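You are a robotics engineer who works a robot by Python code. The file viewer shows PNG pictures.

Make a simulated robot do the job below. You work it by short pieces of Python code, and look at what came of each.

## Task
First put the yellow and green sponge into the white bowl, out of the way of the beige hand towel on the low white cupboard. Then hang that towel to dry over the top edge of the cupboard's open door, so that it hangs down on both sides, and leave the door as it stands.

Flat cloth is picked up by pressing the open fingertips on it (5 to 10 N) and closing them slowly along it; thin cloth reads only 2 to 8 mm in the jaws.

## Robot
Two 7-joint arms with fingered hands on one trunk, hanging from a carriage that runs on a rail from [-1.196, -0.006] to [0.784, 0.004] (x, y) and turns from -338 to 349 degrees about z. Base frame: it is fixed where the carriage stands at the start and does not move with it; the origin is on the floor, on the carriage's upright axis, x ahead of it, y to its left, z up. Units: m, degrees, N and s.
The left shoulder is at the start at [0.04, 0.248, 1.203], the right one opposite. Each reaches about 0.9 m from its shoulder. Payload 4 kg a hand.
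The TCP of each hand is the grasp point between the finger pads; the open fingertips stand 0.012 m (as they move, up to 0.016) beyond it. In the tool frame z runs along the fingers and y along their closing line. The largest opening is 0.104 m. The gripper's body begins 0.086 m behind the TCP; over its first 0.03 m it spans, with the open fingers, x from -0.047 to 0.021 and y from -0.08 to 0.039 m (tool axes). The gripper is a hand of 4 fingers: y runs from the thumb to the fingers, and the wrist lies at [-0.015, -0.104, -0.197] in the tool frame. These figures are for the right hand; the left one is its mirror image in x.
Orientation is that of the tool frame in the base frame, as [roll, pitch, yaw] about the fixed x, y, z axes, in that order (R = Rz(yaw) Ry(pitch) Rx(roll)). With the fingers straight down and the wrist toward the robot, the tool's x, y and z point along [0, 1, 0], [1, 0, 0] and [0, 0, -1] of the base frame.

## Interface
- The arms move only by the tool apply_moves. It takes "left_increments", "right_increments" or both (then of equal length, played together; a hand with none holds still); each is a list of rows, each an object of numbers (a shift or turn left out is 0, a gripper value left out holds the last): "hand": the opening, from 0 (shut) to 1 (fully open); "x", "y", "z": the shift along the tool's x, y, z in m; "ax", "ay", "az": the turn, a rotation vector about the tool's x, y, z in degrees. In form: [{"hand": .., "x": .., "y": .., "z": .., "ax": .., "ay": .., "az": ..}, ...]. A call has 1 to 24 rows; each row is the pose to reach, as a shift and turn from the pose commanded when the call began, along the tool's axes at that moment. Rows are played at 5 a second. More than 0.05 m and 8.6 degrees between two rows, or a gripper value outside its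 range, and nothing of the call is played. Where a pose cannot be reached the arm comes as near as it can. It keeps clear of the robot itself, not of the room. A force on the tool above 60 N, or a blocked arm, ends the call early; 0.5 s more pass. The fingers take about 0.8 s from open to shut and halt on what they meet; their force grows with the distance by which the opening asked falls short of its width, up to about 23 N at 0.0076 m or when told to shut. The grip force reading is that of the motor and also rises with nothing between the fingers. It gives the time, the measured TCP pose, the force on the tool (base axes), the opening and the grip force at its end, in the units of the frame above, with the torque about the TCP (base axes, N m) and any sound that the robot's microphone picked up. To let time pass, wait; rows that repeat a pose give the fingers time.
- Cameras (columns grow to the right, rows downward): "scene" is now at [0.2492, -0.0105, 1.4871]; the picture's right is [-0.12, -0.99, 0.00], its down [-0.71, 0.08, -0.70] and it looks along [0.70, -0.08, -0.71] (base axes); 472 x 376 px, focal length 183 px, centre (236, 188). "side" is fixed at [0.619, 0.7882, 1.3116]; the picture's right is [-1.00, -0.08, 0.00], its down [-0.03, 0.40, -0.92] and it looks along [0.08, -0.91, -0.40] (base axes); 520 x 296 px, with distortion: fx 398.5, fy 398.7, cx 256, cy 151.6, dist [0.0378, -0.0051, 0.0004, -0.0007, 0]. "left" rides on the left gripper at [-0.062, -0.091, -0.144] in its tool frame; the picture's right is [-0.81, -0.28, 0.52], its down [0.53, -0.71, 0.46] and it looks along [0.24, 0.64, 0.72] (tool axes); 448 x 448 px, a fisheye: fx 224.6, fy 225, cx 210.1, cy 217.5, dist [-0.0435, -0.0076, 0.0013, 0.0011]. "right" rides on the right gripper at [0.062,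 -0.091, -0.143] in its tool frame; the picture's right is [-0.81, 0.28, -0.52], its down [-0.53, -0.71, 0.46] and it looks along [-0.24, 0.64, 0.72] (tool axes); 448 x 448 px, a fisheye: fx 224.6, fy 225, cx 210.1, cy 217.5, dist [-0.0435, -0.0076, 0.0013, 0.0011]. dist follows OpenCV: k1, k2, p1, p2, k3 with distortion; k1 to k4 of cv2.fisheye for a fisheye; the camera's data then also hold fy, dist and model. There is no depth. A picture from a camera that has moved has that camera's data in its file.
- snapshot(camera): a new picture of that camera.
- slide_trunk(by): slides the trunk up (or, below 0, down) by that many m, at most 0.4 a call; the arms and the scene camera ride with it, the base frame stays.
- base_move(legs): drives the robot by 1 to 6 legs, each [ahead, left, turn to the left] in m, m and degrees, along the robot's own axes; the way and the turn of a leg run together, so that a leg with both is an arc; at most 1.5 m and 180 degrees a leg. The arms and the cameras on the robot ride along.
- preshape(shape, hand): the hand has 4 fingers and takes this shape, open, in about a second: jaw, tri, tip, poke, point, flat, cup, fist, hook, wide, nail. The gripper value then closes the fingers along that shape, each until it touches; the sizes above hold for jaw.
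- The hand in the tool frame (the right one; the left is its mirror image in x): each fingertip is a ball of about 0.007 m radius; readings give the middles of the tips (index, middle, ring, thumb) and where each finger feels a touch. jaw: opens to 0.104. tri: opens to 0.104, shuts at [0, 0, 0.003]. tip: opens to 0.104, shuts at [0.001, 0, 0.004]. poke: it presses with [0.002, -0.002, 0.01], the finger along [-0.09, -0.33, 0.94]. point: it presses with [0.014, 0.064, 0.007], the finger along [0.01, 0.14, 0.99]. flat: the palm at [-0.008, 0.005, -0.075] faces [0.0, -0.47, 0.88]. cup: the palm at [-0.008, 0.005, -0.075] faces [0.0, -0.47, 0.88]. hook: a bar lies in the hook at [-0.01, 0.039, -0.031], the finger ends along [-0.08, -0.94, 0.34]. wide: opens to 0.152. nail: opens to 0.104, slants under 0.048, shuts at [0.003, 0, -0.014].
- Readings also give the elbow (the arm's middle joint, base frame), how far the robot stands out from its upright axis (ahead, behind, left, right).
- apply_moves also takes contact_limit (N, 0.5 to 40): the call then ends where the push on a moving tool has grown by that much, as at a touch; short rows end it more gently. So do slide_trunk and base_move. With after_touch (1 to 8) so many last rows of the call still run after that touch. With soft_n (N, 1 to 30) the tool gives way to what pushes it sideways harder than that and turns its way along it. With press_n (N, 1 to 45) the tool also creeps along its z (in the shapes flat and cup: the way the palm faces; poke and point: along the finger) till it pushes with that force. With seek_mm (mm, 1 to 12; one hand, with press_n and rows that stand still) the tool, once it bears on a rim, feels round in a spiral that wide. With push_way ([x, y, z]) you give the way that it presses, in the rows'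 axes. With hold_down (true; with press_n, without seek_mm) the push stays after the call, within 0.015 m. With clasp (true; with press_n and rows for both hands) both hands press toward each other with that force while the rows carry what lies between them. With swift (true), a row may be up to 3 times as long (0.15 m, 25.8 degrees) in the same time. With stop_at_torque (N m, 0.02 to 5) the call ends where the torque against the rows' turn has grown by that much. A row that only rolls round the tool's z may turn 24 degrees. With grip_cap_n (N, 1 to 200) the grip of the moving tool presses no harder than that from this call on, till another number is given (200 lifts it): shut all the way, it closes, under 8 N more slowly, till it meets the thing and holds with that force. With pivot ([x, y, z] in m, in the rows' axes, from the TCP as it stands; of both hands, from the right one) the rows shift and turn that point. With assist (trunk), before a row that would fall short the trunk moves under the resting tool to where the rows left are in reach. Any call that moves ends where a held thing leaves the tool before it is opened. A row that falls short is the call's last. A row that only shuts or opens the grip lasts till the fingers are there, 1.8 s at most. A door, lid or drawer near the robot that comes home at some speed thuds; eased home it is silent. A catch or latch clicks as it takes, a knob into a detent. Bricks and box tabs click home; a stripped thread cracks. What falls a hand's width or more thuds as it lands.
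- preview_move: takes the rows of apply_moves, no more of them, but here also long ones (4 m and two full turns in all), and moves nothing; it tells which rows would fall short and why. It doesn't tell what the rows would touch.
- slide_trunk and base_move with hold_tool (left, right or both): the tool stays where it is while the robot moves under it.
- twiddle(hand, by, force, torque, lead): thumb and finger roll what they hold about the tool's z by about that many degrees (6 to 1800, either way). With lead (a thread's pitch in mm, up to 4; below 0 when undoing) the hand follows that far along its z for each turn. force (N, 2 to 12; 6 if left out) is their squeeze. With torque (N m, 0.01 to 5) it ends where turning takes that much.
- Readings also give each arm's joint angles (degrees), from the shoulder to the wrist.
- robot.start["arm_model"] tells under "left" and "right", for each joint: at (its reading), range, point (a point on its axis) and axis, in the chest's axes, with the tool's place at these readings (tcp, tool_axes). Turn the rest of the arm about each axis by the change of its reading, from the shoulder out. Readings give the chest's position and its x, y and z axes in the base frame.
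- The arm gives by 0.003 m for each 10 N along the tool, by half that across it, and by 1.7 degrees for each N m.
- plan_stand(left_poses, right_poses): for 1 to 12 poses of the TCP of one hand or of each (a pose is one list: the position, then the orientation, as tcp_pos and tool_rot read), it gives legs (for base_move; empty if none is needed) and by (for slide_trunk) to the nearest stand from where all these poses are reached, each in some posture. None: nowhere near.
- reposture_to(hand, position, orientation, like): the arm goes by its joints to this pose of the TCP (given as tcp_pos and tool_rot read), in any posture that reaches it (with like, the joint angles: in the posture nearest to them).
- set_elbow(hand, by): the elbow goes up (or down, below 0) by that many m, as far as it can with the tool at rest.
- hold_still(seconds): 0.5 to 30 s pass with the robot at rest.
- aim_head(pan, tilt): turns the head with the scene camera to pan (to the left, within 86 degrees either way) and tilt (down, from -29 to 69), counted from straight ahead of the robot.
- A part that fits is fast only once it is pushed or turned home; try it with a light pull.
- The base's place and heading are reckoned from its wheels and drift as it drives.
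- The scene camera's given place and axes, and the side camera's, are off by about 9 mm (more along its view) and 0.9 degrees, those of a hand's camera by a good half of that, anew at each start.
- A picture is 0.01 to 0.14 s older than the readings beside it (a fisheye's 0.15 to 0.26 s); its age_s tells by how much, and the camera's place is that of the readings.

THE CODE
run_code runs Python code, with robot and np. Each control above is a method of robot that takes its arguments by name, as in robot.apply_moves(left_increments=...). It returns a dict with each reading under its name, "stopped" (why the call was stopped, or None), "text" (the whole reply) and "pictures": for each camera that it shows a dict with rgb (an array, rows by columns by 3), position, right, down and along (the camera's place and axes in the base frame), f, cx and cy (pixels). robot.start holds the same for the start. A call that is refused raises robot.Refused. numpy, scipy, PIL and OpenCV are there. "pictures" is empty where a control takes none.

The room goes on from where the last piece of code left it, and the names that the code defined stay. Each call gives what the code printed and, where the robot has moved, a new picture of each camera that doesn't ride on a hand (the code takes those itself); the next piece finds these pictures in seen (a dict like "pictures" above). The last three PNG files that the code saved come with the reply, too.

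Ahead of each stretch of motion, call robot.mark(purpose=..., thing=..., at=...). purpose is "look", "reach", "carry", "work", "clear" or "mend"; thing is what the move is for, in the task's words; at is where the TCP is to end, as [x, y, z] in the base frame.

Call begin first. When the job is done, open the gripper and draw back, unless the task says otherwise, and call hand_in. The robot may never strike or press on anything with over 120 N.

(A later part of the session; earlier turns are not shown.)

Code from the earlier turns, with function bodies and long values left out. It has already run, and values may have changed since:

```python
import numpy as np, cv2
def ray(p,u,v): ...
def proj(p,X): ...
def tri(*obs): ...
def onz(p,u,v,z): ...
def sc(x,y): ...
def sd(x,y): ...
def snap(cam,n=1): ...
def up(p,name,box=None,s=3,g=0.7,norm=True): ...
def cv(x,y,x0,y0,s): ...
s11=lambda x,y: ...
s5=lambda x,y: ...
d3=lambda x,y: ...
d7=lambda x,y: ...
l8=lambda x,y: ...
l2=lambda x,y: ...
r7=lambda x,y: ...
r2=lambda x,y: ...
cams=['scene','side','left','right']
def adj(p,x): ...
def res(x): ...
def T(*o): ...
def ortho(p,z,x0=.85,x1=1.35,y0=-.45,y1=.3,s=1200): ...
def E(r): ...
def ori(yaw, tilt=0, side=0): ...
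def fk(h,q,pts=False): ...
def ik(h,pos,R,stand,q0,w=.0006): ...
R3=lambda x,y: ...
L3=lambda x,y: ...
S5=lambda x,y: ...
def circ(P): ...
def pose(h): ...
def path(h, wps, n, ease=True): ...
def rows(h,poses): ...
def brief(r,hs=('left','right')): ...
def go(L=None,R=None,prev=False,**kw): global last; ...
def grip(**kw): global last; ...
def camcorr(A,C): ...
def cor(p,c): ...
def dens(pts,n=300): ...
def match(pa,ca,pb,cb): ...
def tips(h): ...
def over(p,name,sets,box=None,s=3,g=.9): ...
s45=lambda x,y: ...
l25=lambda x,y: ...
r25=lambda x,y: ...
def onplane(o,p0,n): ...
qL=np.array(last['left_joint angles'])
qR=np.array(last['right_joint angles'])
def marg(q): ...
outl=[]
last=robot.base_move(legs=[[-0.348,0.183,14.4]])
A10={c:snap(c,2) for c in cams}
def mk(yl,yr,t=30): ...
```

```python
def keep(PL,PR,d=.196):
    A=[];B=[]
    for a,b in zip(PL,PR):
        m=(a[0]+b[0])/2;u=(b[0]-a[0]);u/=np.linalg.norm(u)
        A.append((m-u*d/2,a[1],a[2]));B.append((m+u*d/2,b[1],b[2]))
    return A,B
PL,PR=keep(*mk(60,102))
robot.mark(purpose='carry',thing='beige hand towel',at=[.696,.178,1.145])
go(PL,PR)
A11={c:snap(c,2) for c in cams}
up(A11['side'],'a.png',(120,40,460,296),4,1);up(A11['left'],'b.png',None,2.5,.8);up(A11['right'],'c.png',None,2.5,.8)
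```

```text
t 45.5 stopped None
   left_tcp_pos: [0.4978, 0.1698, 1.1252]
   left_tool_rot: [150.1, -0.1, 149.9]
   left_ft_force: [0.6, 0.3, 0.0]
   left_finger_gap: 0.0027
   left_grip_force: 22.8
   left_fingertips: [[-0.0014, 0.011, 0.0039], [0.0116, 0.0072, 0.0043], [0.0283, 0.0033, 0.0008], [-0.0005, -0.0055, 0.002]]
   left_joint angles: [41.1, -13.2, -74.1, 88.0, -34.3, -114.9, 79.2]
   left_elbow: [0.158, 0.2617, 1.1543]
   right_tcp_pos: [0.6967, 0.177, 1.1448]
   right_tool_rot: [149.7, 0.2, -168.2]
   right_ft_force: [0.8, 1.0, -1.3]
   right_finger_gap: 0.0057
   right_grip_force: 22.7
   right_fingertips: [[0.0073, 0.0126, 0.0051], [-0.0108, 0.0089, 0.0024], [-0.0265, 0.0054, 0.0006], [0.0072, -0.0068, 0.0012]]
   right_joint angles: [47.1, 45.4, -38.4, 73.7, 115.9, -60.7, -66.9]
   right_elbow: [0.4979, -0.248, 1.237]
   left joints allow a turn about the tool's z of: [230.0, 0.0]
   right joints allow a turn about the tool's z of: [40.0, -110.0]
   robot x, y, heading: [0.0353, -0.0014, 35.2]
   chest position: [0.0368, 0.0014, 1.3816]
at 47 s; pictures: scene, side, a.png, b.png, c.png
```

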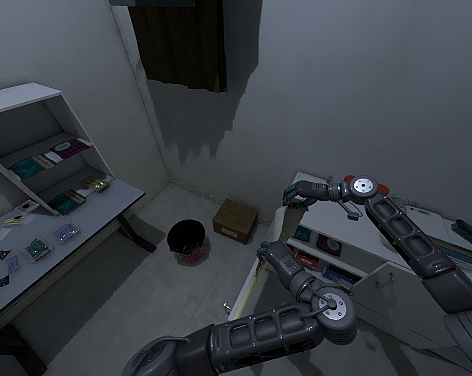

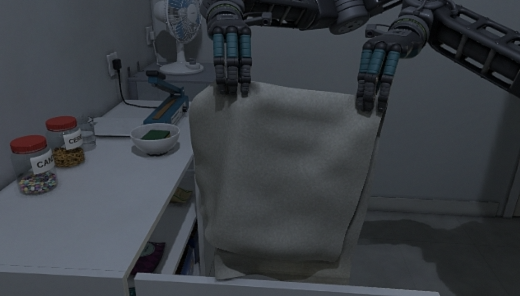

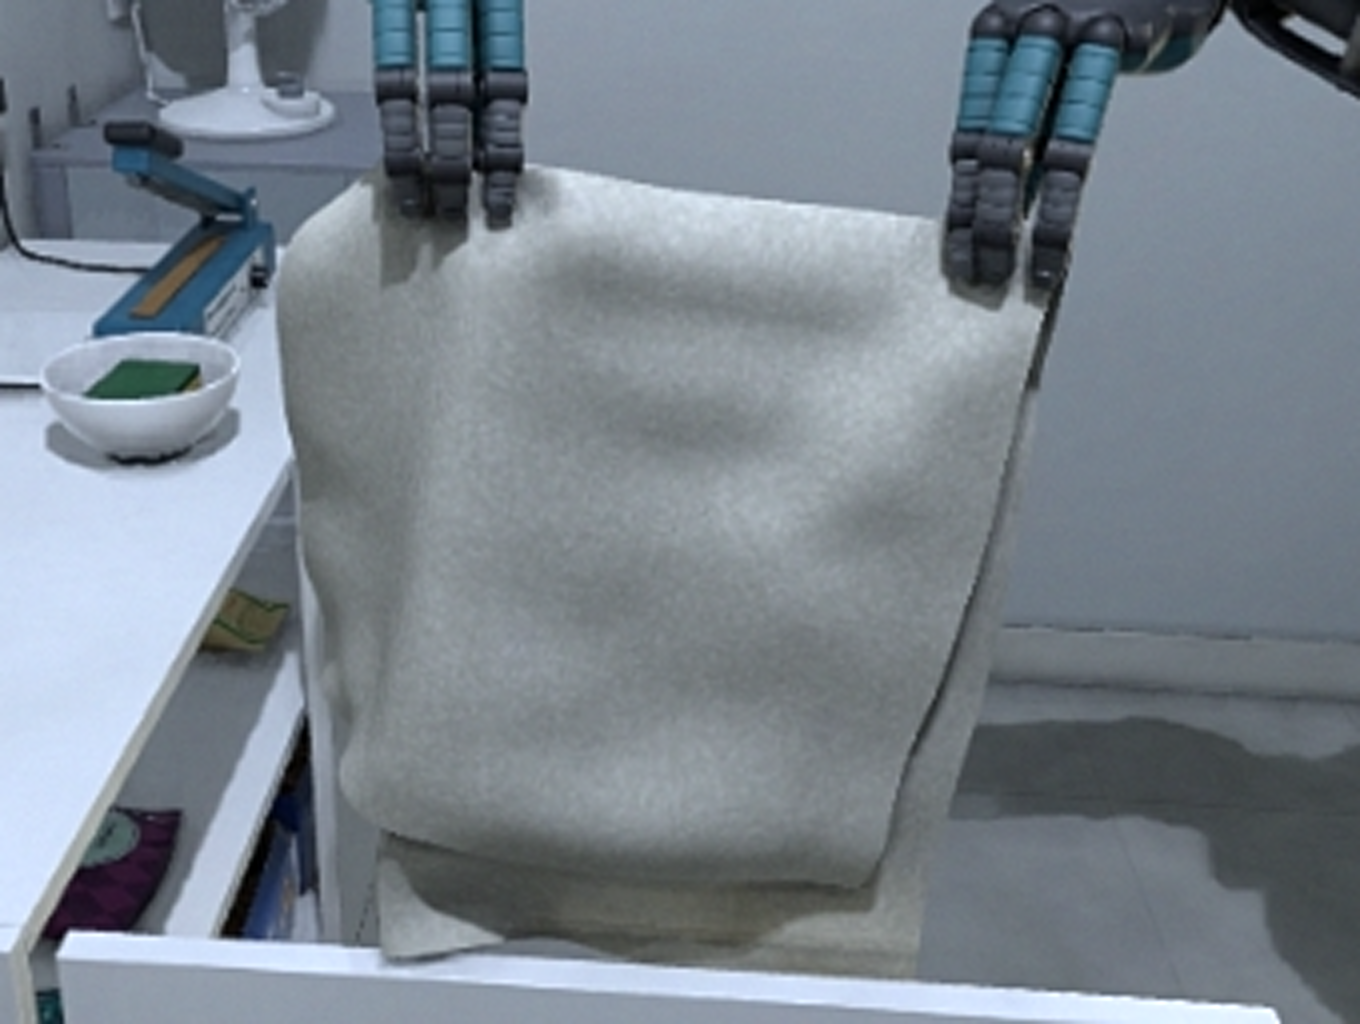

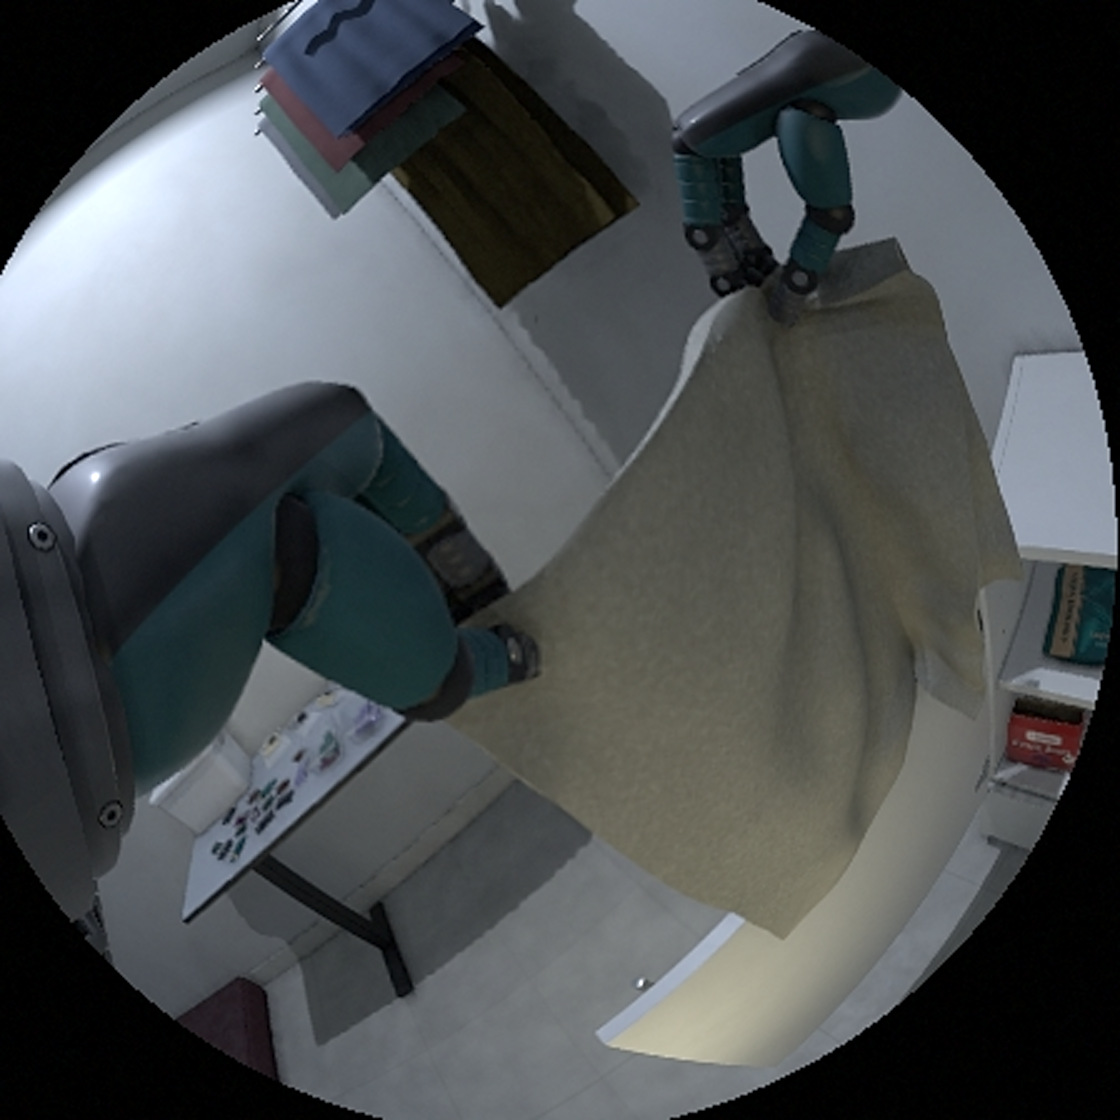

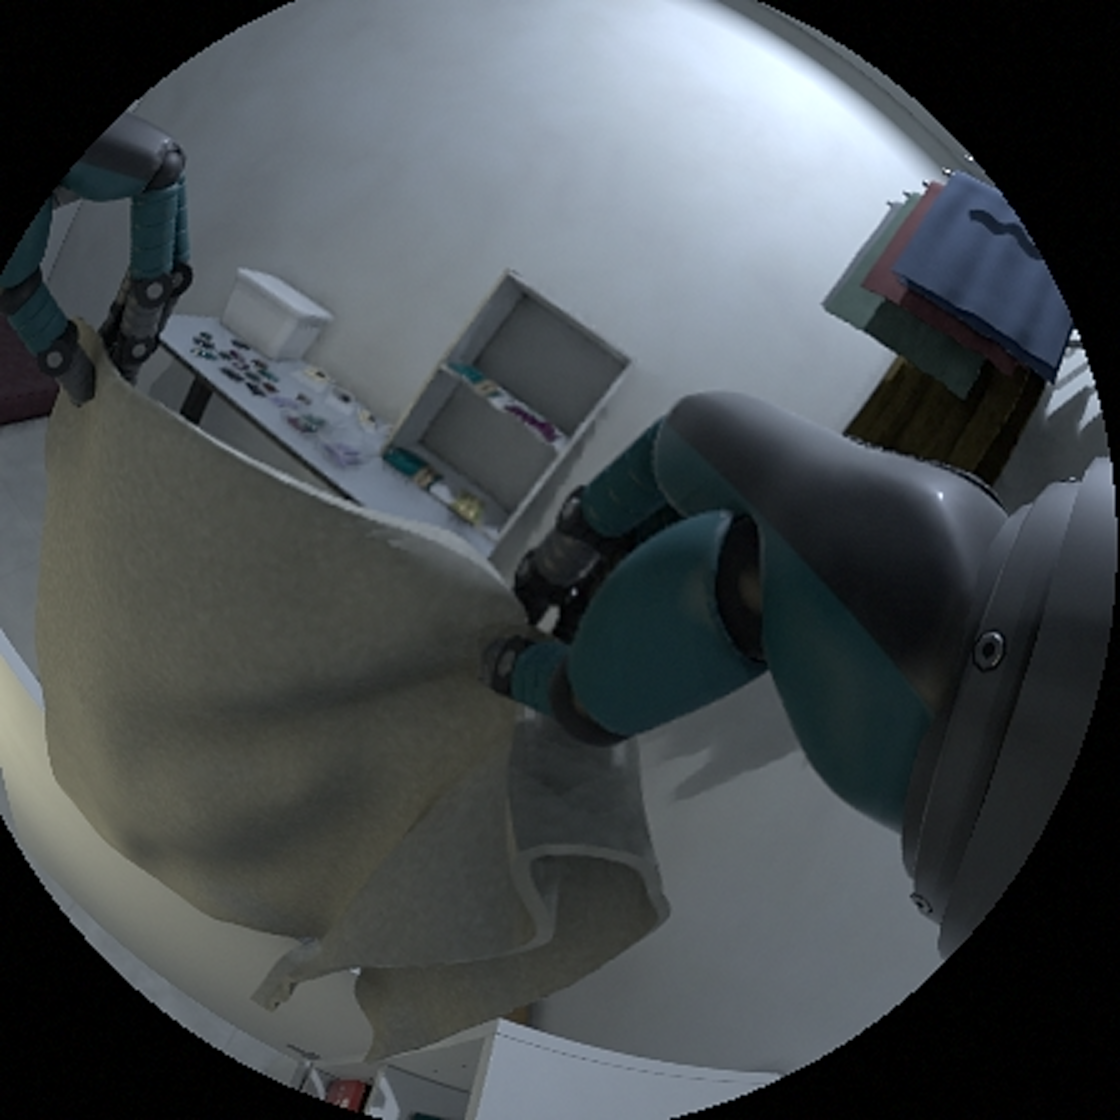

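```python
pl=cor(A11['left'],'left');pr=cor(A11['right'],'right');ps=cor(A11['side'],'side');ps['cy']-=1.8;pc=cor(A11['scene'],'scene')
s4=lambda x,y:(ps,)+cv(x,y,120,40,4)
l25=lambda x,y:(pl,)+cv(x,y,0,0,2.5)
r25=lambda x,y:(pr,)+cv(x,y,0,0,2.5)
ey=np.array([0,1.,0])
for n_,o in[('wave',s4(385,958)),('wave2',s4(500,942)),('backR',s4(385,830)),('backM',s4(620,877)),('backL',s4(865,886)),('door',s4(385,948))]:
    print(n_,[onplane(o,np.array([0,y,0]),ey) for y in(.15,.18,.21,.23)])
print('wave',tri(s4(385,958),l25(915,645)),tri(s4(385,958),r25(325,938)),tri(l25(915,645),r25(325,938)))
print('frontR',tri(l25(975,716),r25(255,1000)))
print('backR',tri(l25(1022,578),r25(368,1062)))
print('frontL',onplane(l25(783,938),np.array([.47,0,0]),np.array([1.,0,0])))
print('door tip',onz(*l25(597,1035),.803),onz(*l25(608,1046),.803))
xs=np.linspace(.343,.889,28)
sets=[(np.c_[xs,0*xs+.215,0*xs+.803],(255,0,0)),(np.c_[xs,0*xs+.232,0*xs+.803],(0,255,0))]
over(pl,'a.png',sets,(230,200,448,440),5,.7);over(pr,'b.png',sets,(0,250,270,448),5,.7);over(ps,'c.png',sets,(180,215,370,296),7,1)
```

```text
wave [array([0.754, 0.15 , 0.734]), array([0.747, 0.18 , 0.761]), array([0.741, 0.21 , 0.789]), array([0.737, 0.23 , 0.807])]
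wave2 [array([0.694, 0.15 , 0.749]), array([0.69 , 0.18 , 0.775]), array([0.686, 0.21 , 0.802]), array([0.684, 0.23 , 0.82 ])]
backR [array([0.751, 0.15 , 0.815]), array([0.744, 0.18 , 0.839]), array([0.738, 0.21 , 0.862]), array([0.734, 0.23 , 0.878])]
backM [array([0.633, 0.15 , 0.794]), array([0.632, 0.18 , 0.819]), array([0.632, 0.21 , 0.843]), array([0.631, 0.23 , 0.859])]
backL [array([0.513, 0.15 , 0.797]), array([0.518, 0.18 , 0.822]), array([0.523, 0.21 , 0.846]), array([0.526, 0.23 , 0.862])]
door [array([0.753, 0.15 , 0.741]), array([0.747, 0.18 , 0.768]), array([0.741, 0.21 , 0.795]), array([0.736, 0.23 , 0.813])]
wave (array([0.7458, 0.2268, 0.8114]), [0.0108, 0.0108]) (array([0.7405, 0.2241, 0.8019]), [0.0027, 0.0027]) (array([0.7357, 0.207 , 0.8424]), [0.0021, 0.0021])
frontR (array([0.721 , 0.1426, 0.7856]), [0.0022, 0.0022])
backR (array([0.7845, 0.1134, 0.8841]), [0.0026, 0.0026])
frontL [ 0.47  -0.073  1.391]
door tip [0.3429 0.222  0.803 ] [0.3442 0.2065 0.803 ]
at 47 s; pictures: a.png, b.png, c.png
```

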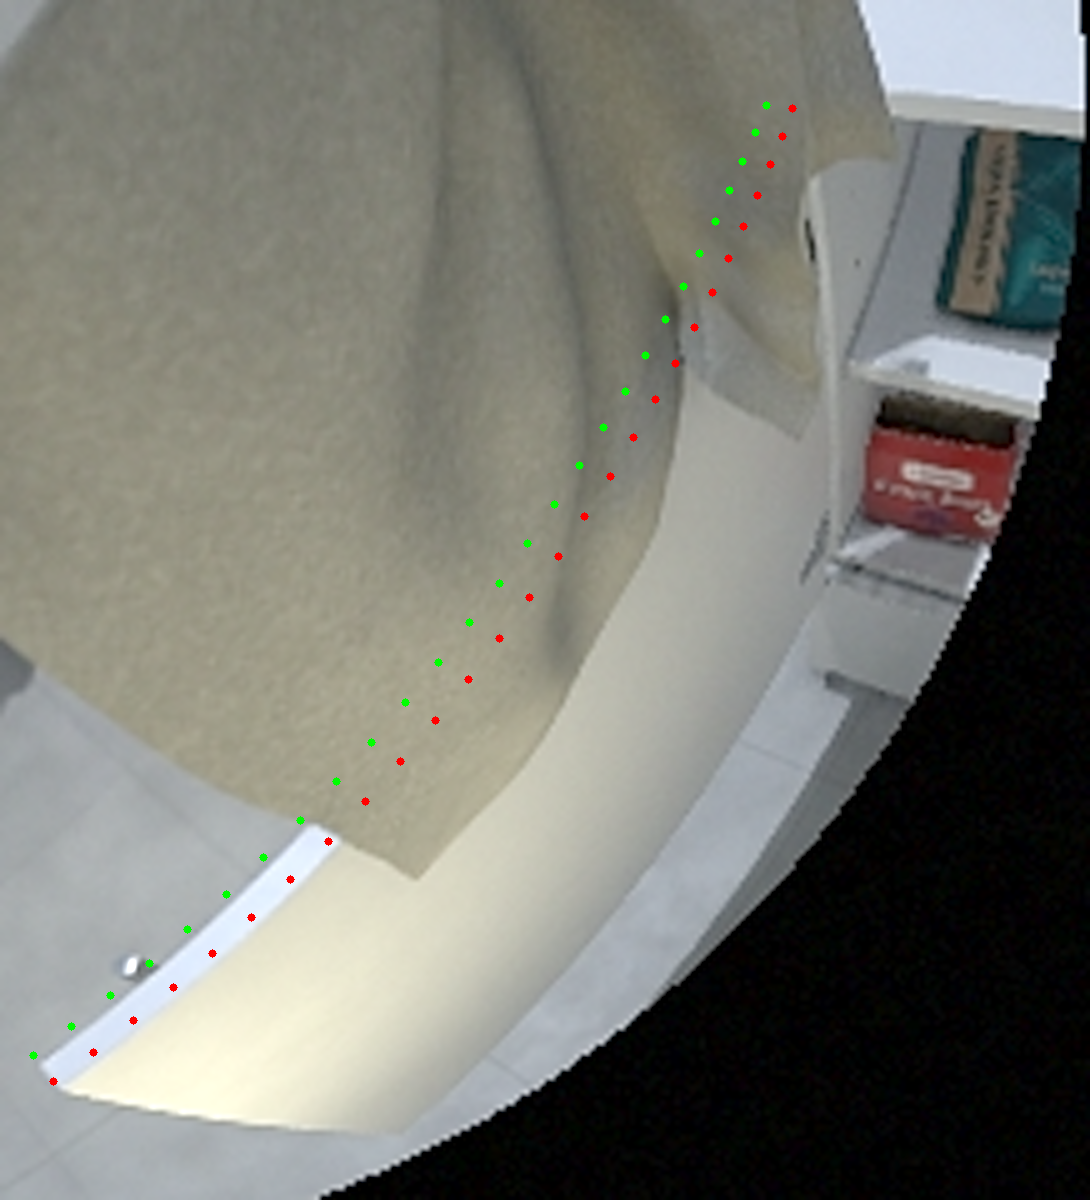

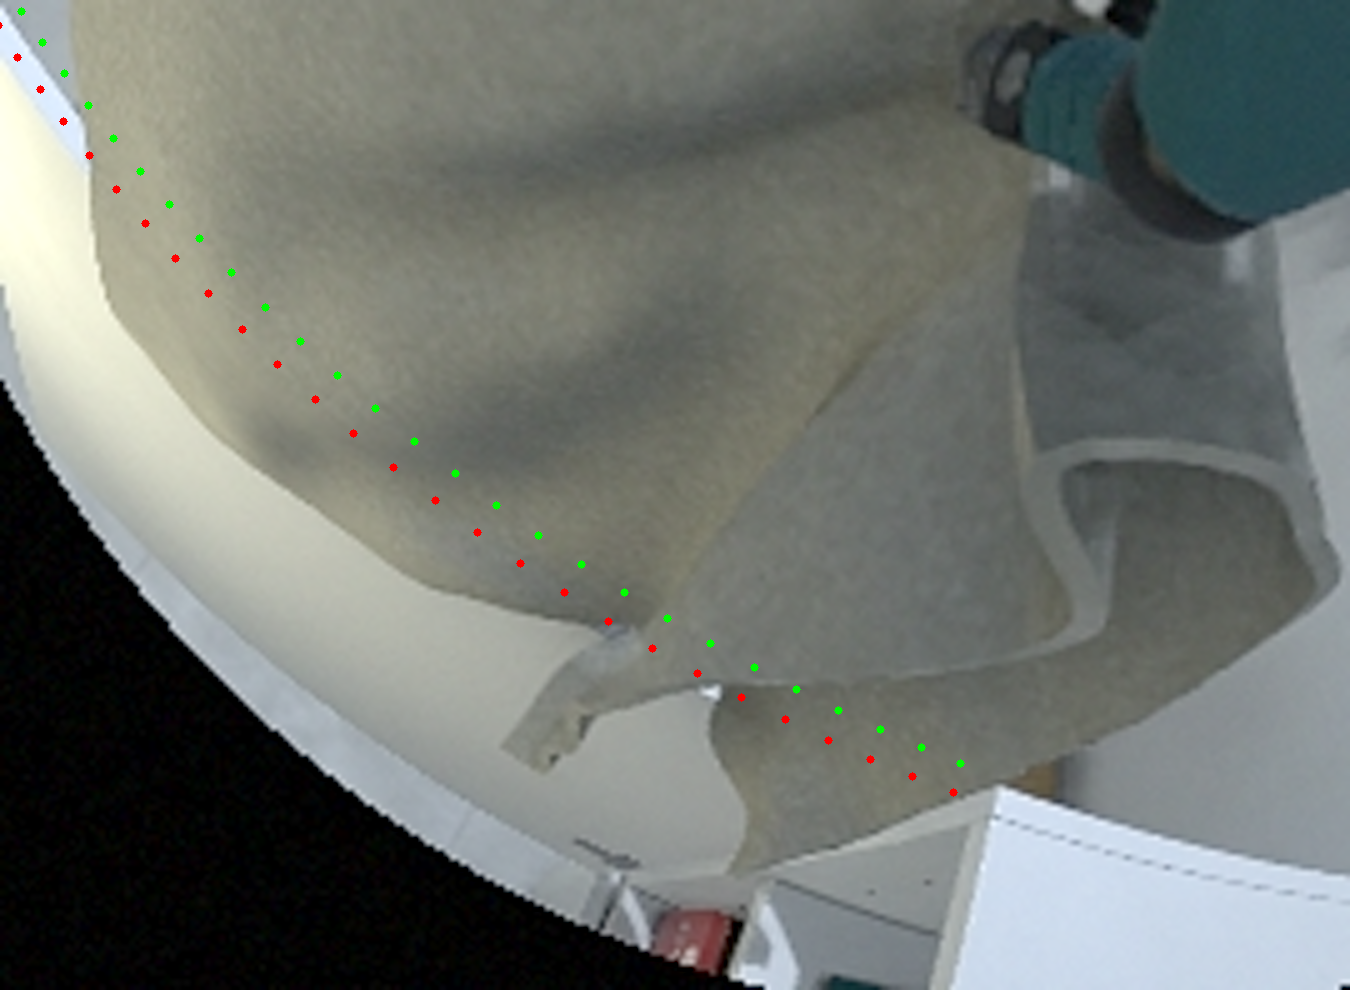

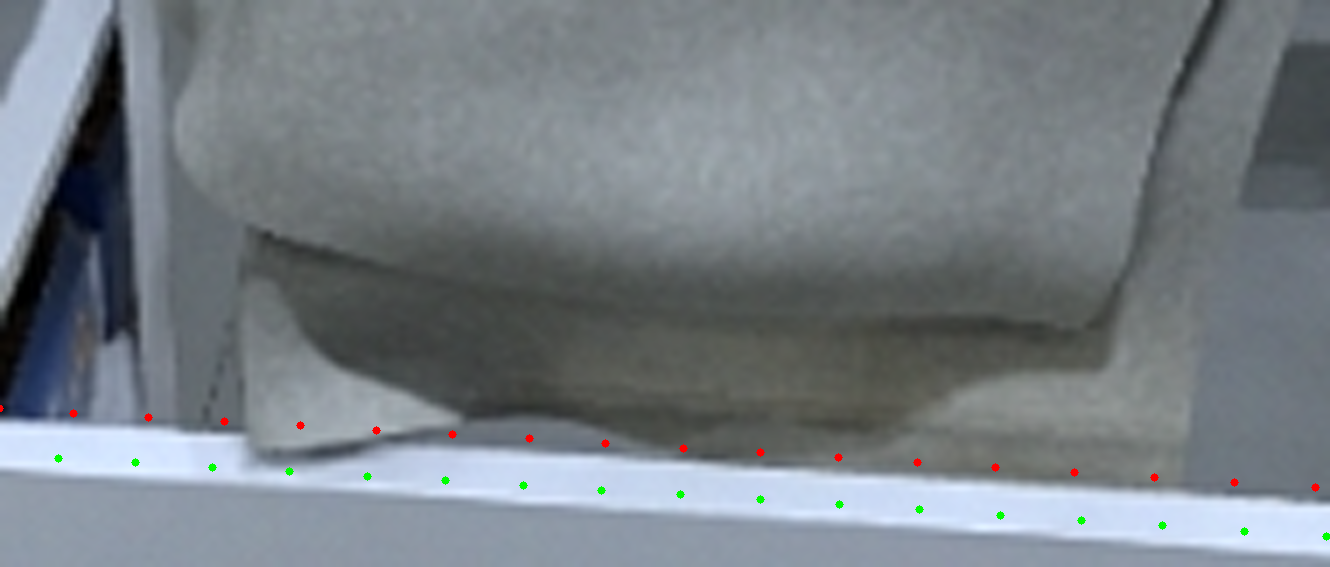

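```python
OLd=ori(60,30);ORd=ori(102,30)
robot.mark(purpose='carry',thing='beige hand towel',at=[.696,.15,1.115])
PL=path('left',[([.5,.165,1.125],OLd,0),([.5,.17,1.12],OLd,0)],6)
PR=path('right',[([.695,.147,1.142],ORd,0),([.695,.15,1.115],ORd,0)],6)
go(PL,PR)
def look(n=2):
    global pl,pr,ps,pc
    A={c:snap(c,n) for c in cams}
    pl=cor(A['left'],'left');pr=cor(A['right'],'right');ps=cor(A['side'],'side');ps['cy']-=.6;pc=cor(A['scene'],'scene')
    return A
A12=look()
over(pl,'a.png',sets,(230,200,448,440),5,.7);over(pr,'b.png',sets,(0,250,270,448),5,.7);over(ps,'c.png',sets,(180,195,370,296),7,1)
```

```text
t 48.9 stopped None
   left_tcp_pos: [0.5016, 0.1706, 1.1207]
   left_tool_rot: [149.8, 0.1, 150.0]
   left_ft_force: [0.2, 0.2, -0.3]
   left_finger_gap: 0.0027
   left_grip_force: 22.7
   left_fingertips: [[-0.0014, 0.011, 0.0039], [0.0116, 0.0072, 0.0043], [0.0283, 0.0033, 0.0008], [-0.0005, -0.0055, 0.002]]
   left_joint angles: [41.7, -12.9, -75.0, 87.3, -33.5, -114.5, 80.7]
   left_elbow: [0.1595, 0.2639, 1.155]
   right_tcp_pos: [0.6941, 0.1529, 1.115]
   right_tool_rot: [150.3, -0.1, -167.8]
   right_ft_force: [-1.0, 0.2, -1.0]
   right_finger_gap: 0.0057
   right_grip_force: 22.9
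   right_fingertips: [[0.0064, 0.0121, 0.0045], [-0.0108, 0.0089, 0.0024], [-0.0265, 0.0054, 0.0006], [0.0069, -0.007, 0.002]]
   right_joint angles: [43.2, 47.9, -38.0, 74.0, 118.8, -60.9, -71.2]
   right_elbow: [0.4884, -0.2679, 1.2273]
   left joints allow a turn about the tool's z of: [230.0, 0.0]
   right joints allow a turn about the tool's z of: [40.0, -110.0]
   robot x, y, heading: [0.0353, -0.0014, 35.2]
   chest position: [0.0368, 0.0013, 1.3818]
at 53 s; pictures: scene, side, a.png, b.png, c.png
```

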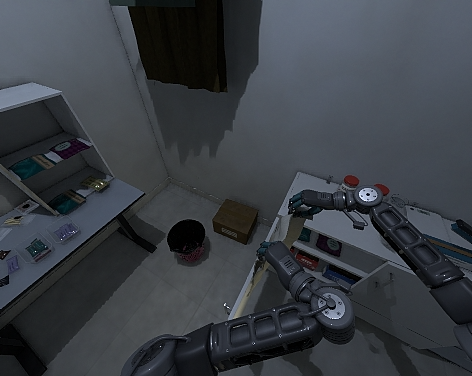

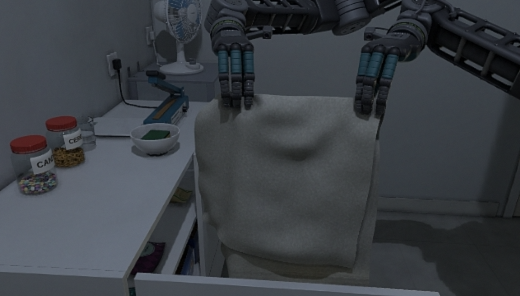

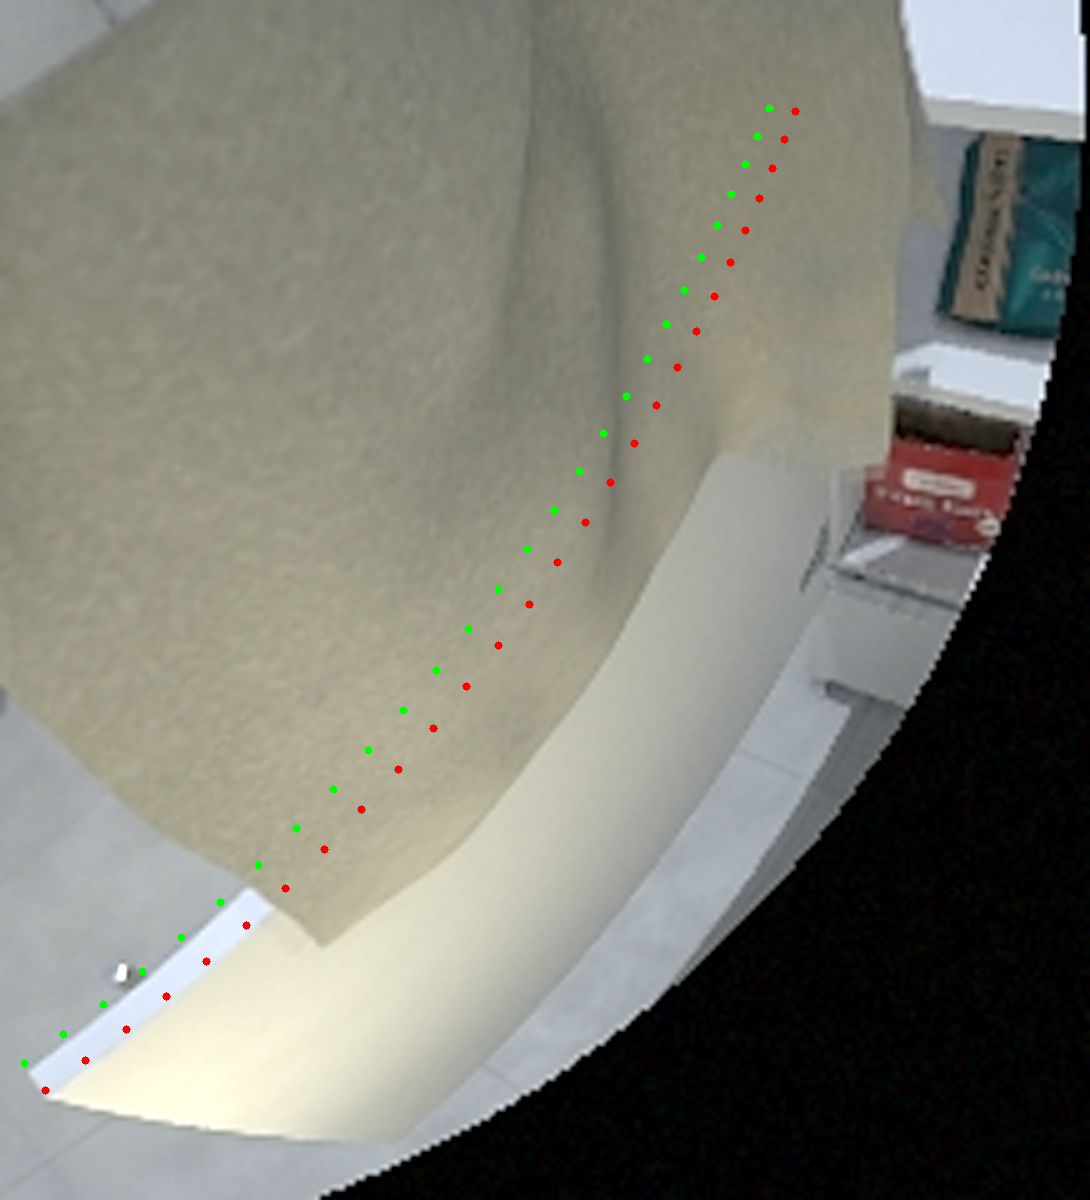

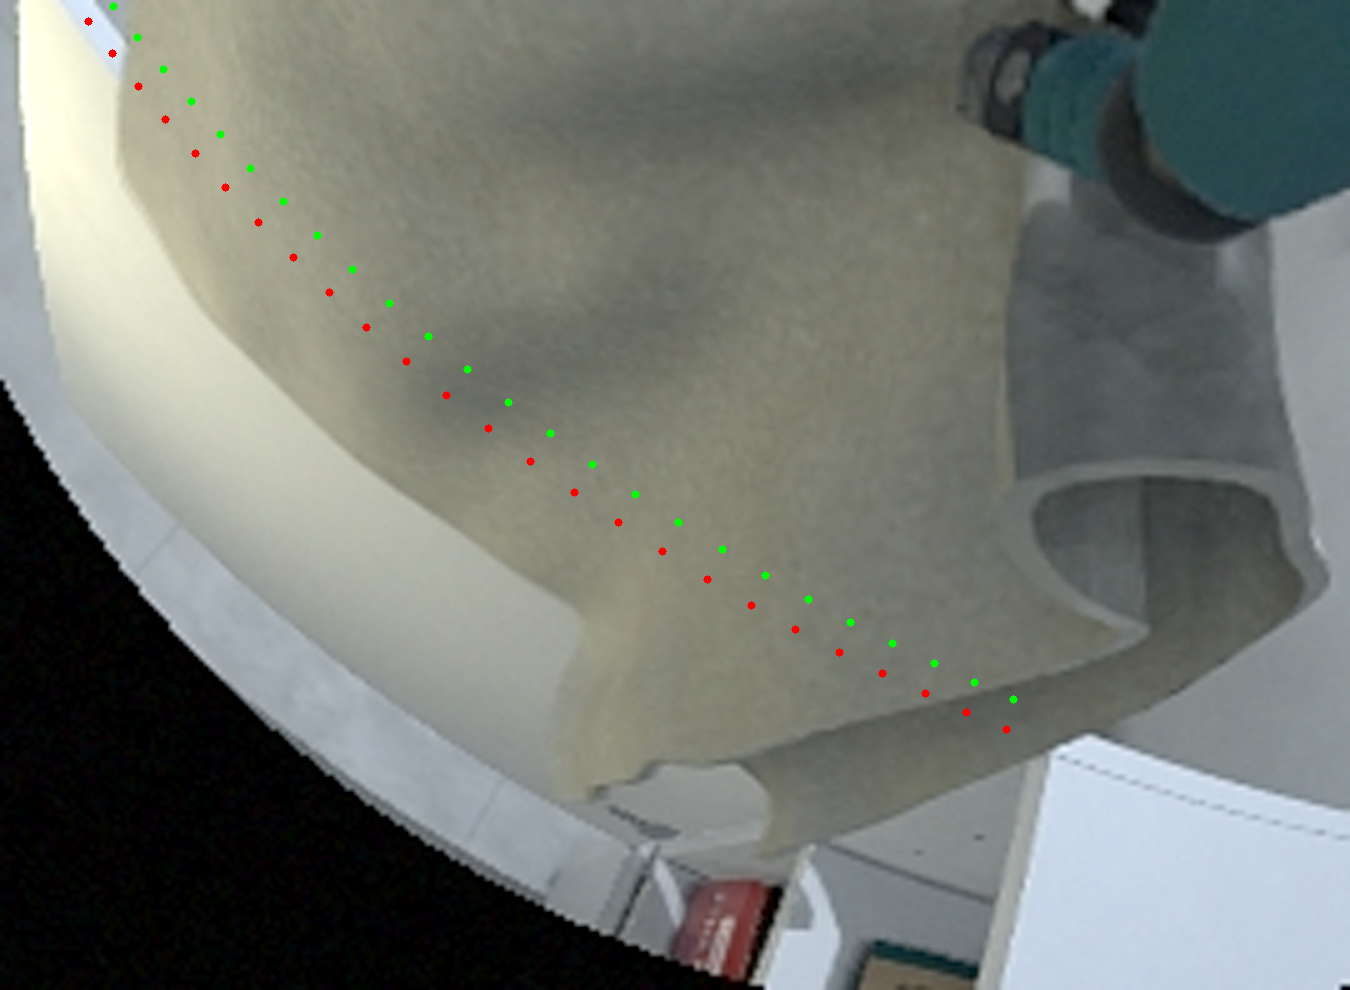

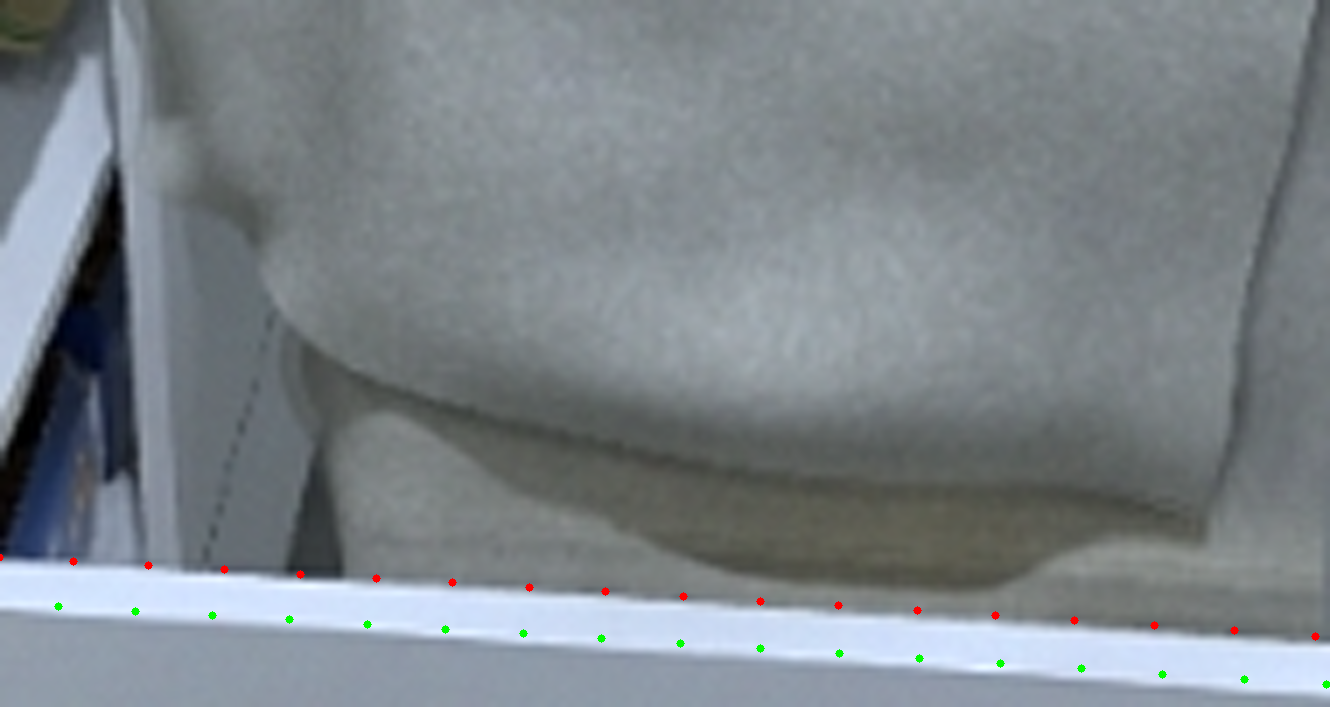

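```python
l5=lambda x,y:(pl,)+cv(x,y,230,200,5)
r5=lambda x,y:(pr,)+cv(x,y,0,250,5)
s7=lambda x,y:(ps,)+cv(x,y,180,195,7)
print('frontL',tri(l5(323,946),r5(122,178)))
print('wave',tri(l5(718,455),r5(580,612)))
print('frontR',tri(l5(888,463),r5(585,800)))
print('backR',tri(l5(945,222),r5(760,860)),tri(l5(945,222),r5(760,860),s7(160,190)))
for n_,o in[('b1',s7(300,335)),('b2',s7(450,405)),('b3',s7(750,472)),('b4',s7(1000,487)),('bL',s7(1195,520))]:
    print(n_,[onplane(o,np.array([0,y,0]),ey) for y in(.14,.16,.18,.20)])
up(pc,'a.png',(215,180,335,325),9,.7)
```

```text
frontL (array([0.4541, 0.1987, 0.7621]), [0.0023, 0.0023])
wave (array([0.7171, 0.1906, 0.7577]), [0.002, 0.002])
frontR (array([0.7605, 0.116 , 0.7181]), [0.0018, 0.0018])
backR (array([0.7944, 0.0962, 0.8431]), [0.0014, 0.0014]) (array([0.7918, 0.0963, 0.8424]), [0.0029, 0.0029, 0.005])
b1 [array([0.739, 0.14 , 0.823]), array([0.735, 0.16 , 0.838]), array([0.731, 0.18 , 0.853]), array([0.727, 0.2  , 0.868])]
b2 [array([0.696, 0.14 , 0.801]), array([0.693, 0.16 , 0.817]), array([0.691, 0.18 , 0.832]), array([0.688, 0.2  , 0.848])]
b3 [array([0.609, 0.14 , 0.783]), array([0.609, 0.16 , 0.799]), array([0.609, 0.18 , 0.816]), array([0.61 , 0.2  , 0.832])]
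b4 [array([0.538, 0.14 , 0.783]), array([0.54 , 0.16 , 0.799]), array([0.542, 0.18 , 0.815]), array([0.545, 0.2  , 0.832])]
bL [array([0.482, 0.14 , 0.775]), array([0.486, 0.16 , 0.792]), array([0.49 , 0.18 , 0.808]), array([0.494, 0.2  , 0.825])]
at 53 s; pictures: a.png
```

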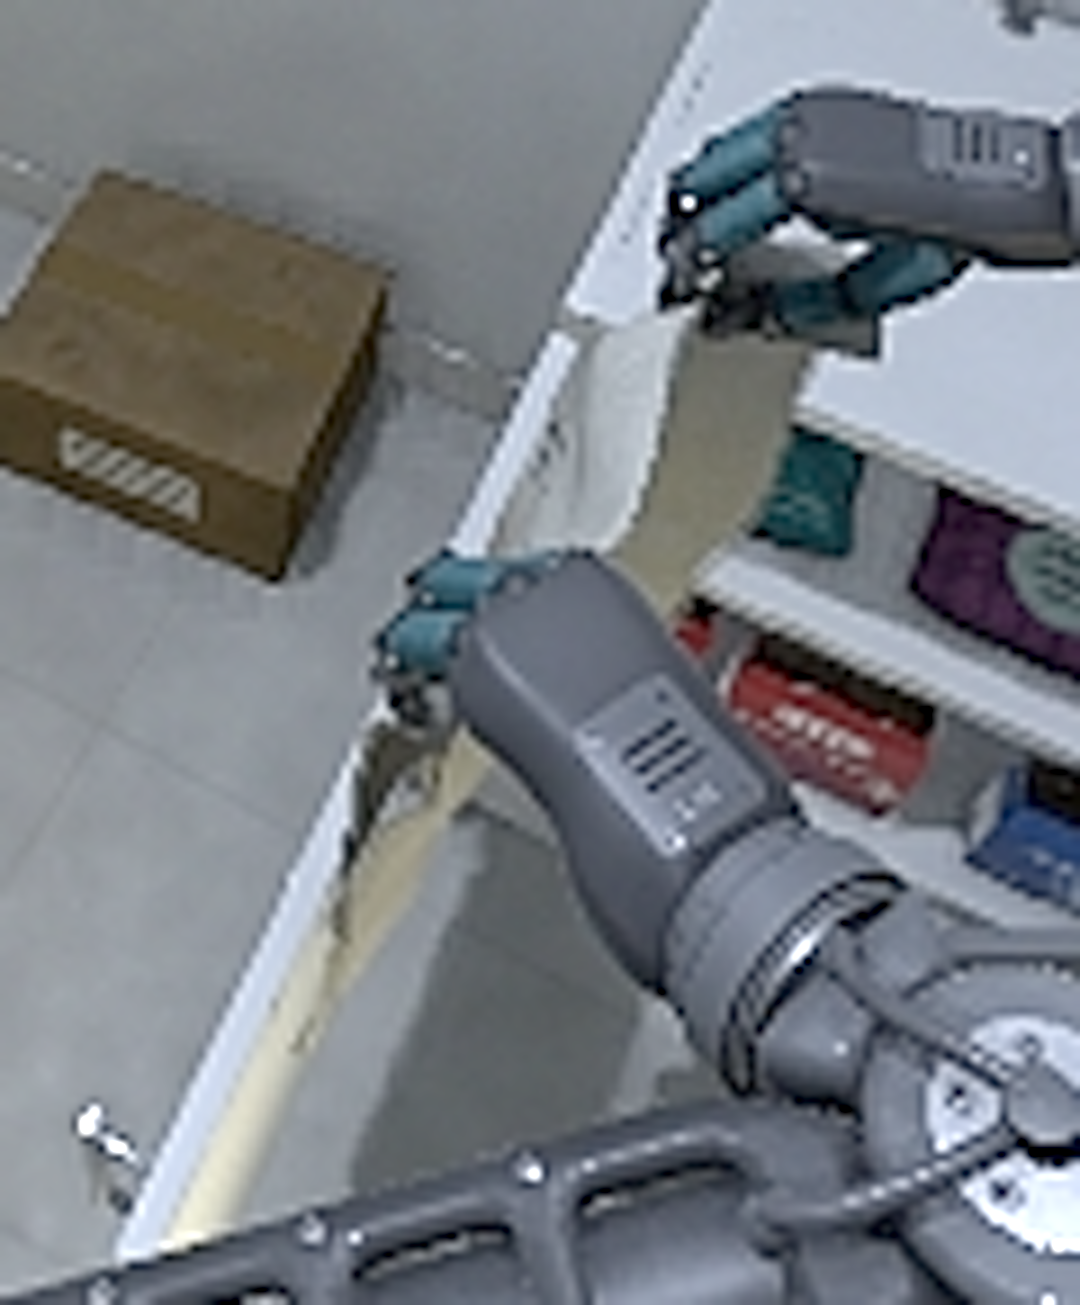

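```python
robot.mark(purpose='work',thing='beige hand towel',at=[.691,.312,1.09])
PL=path('left',[([.5,.238,1.119],OLd,0),([.5,.272,1.095],OLd,0)],13)
PR=path('right',[([.695,.245,1.114],ORd,0),([.691,.312,1.09],ORd,0)],13)
print([round(float(np.linalg.norm(a[0]-b[0])),3) for a,b in zip(PL,PR)])
go(PL,PR)
A13=look()
over(pl,'a.png',sets,(200,150,448,440),4,.7);over(pr,'b.png',sets,(0,230,290,448),4.5,.7);up(pc,'c.png',(205,180,335,325),8,.7)
```

```text
[0.194, 0.194, 0.194, 0.194, 0.195, 0.195, 0.195, 0.196, 0.196, 0.195, 0.195, 0.195, 0.195]
t 55.6 stopped None
   left_tcp_pos: [0.5009, 0.2713, 1.0934]
   left_tool_rot: [150.0, -0.2, 149.9]
   left_ft_force: [-0.5, 0.5, -0.9]
   left_finger_gap: 0.0027
   left_grip_force: 23.3
   left_fingertips: [[-0.0014, 0.011, 0.0039], [0.0116, 0.0072, 0.0043], [0.0283, 0.0033, 0.0008], [-0.0005, -0.0055, 0.002]]
   left_joint angles: [46.7, 2.1, -75.6, 93.4, -22.8, -108.9, 85.2]
   left_elbow: [0.1355, 0.3505, 1.1646]
   right_tcp_pos: [0.6917, 0.3096, 1.0891]
   right_tool_rot: [149.9, 0.0, -167.6]
   right_ft_force: [-0.1, -0.2, -0.4]
   right_finger_gap: 0.0057
   right_grip_force: 23.2
   right_fingertips: [[0.0064, 0.0121, 0.0045], [-0.0108, 0.0089, 0.0024], [-0.0265, 0.0054, 0.0006], [0.0069, -0.007, 0.002]]
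   right_joint angles: [56.0, 23.4, -43.6, 49.0, 109.7, -57.7, -74.5]
   right_elbow: [0.4932, -0.1162, 1.2296]
   left joints allow a turn about the tool's z of: [280.0, -30.0]
   right joints allow a turn about the tool's z of: [30.0, -20.0]
   robot x, y, heading: [0.0353, -0.0014, 35.2]
   chest position: [0.0376, -0.0003, 1.381]
at 58 s; pictures: scene, side, a.png, b.png, c.png
```

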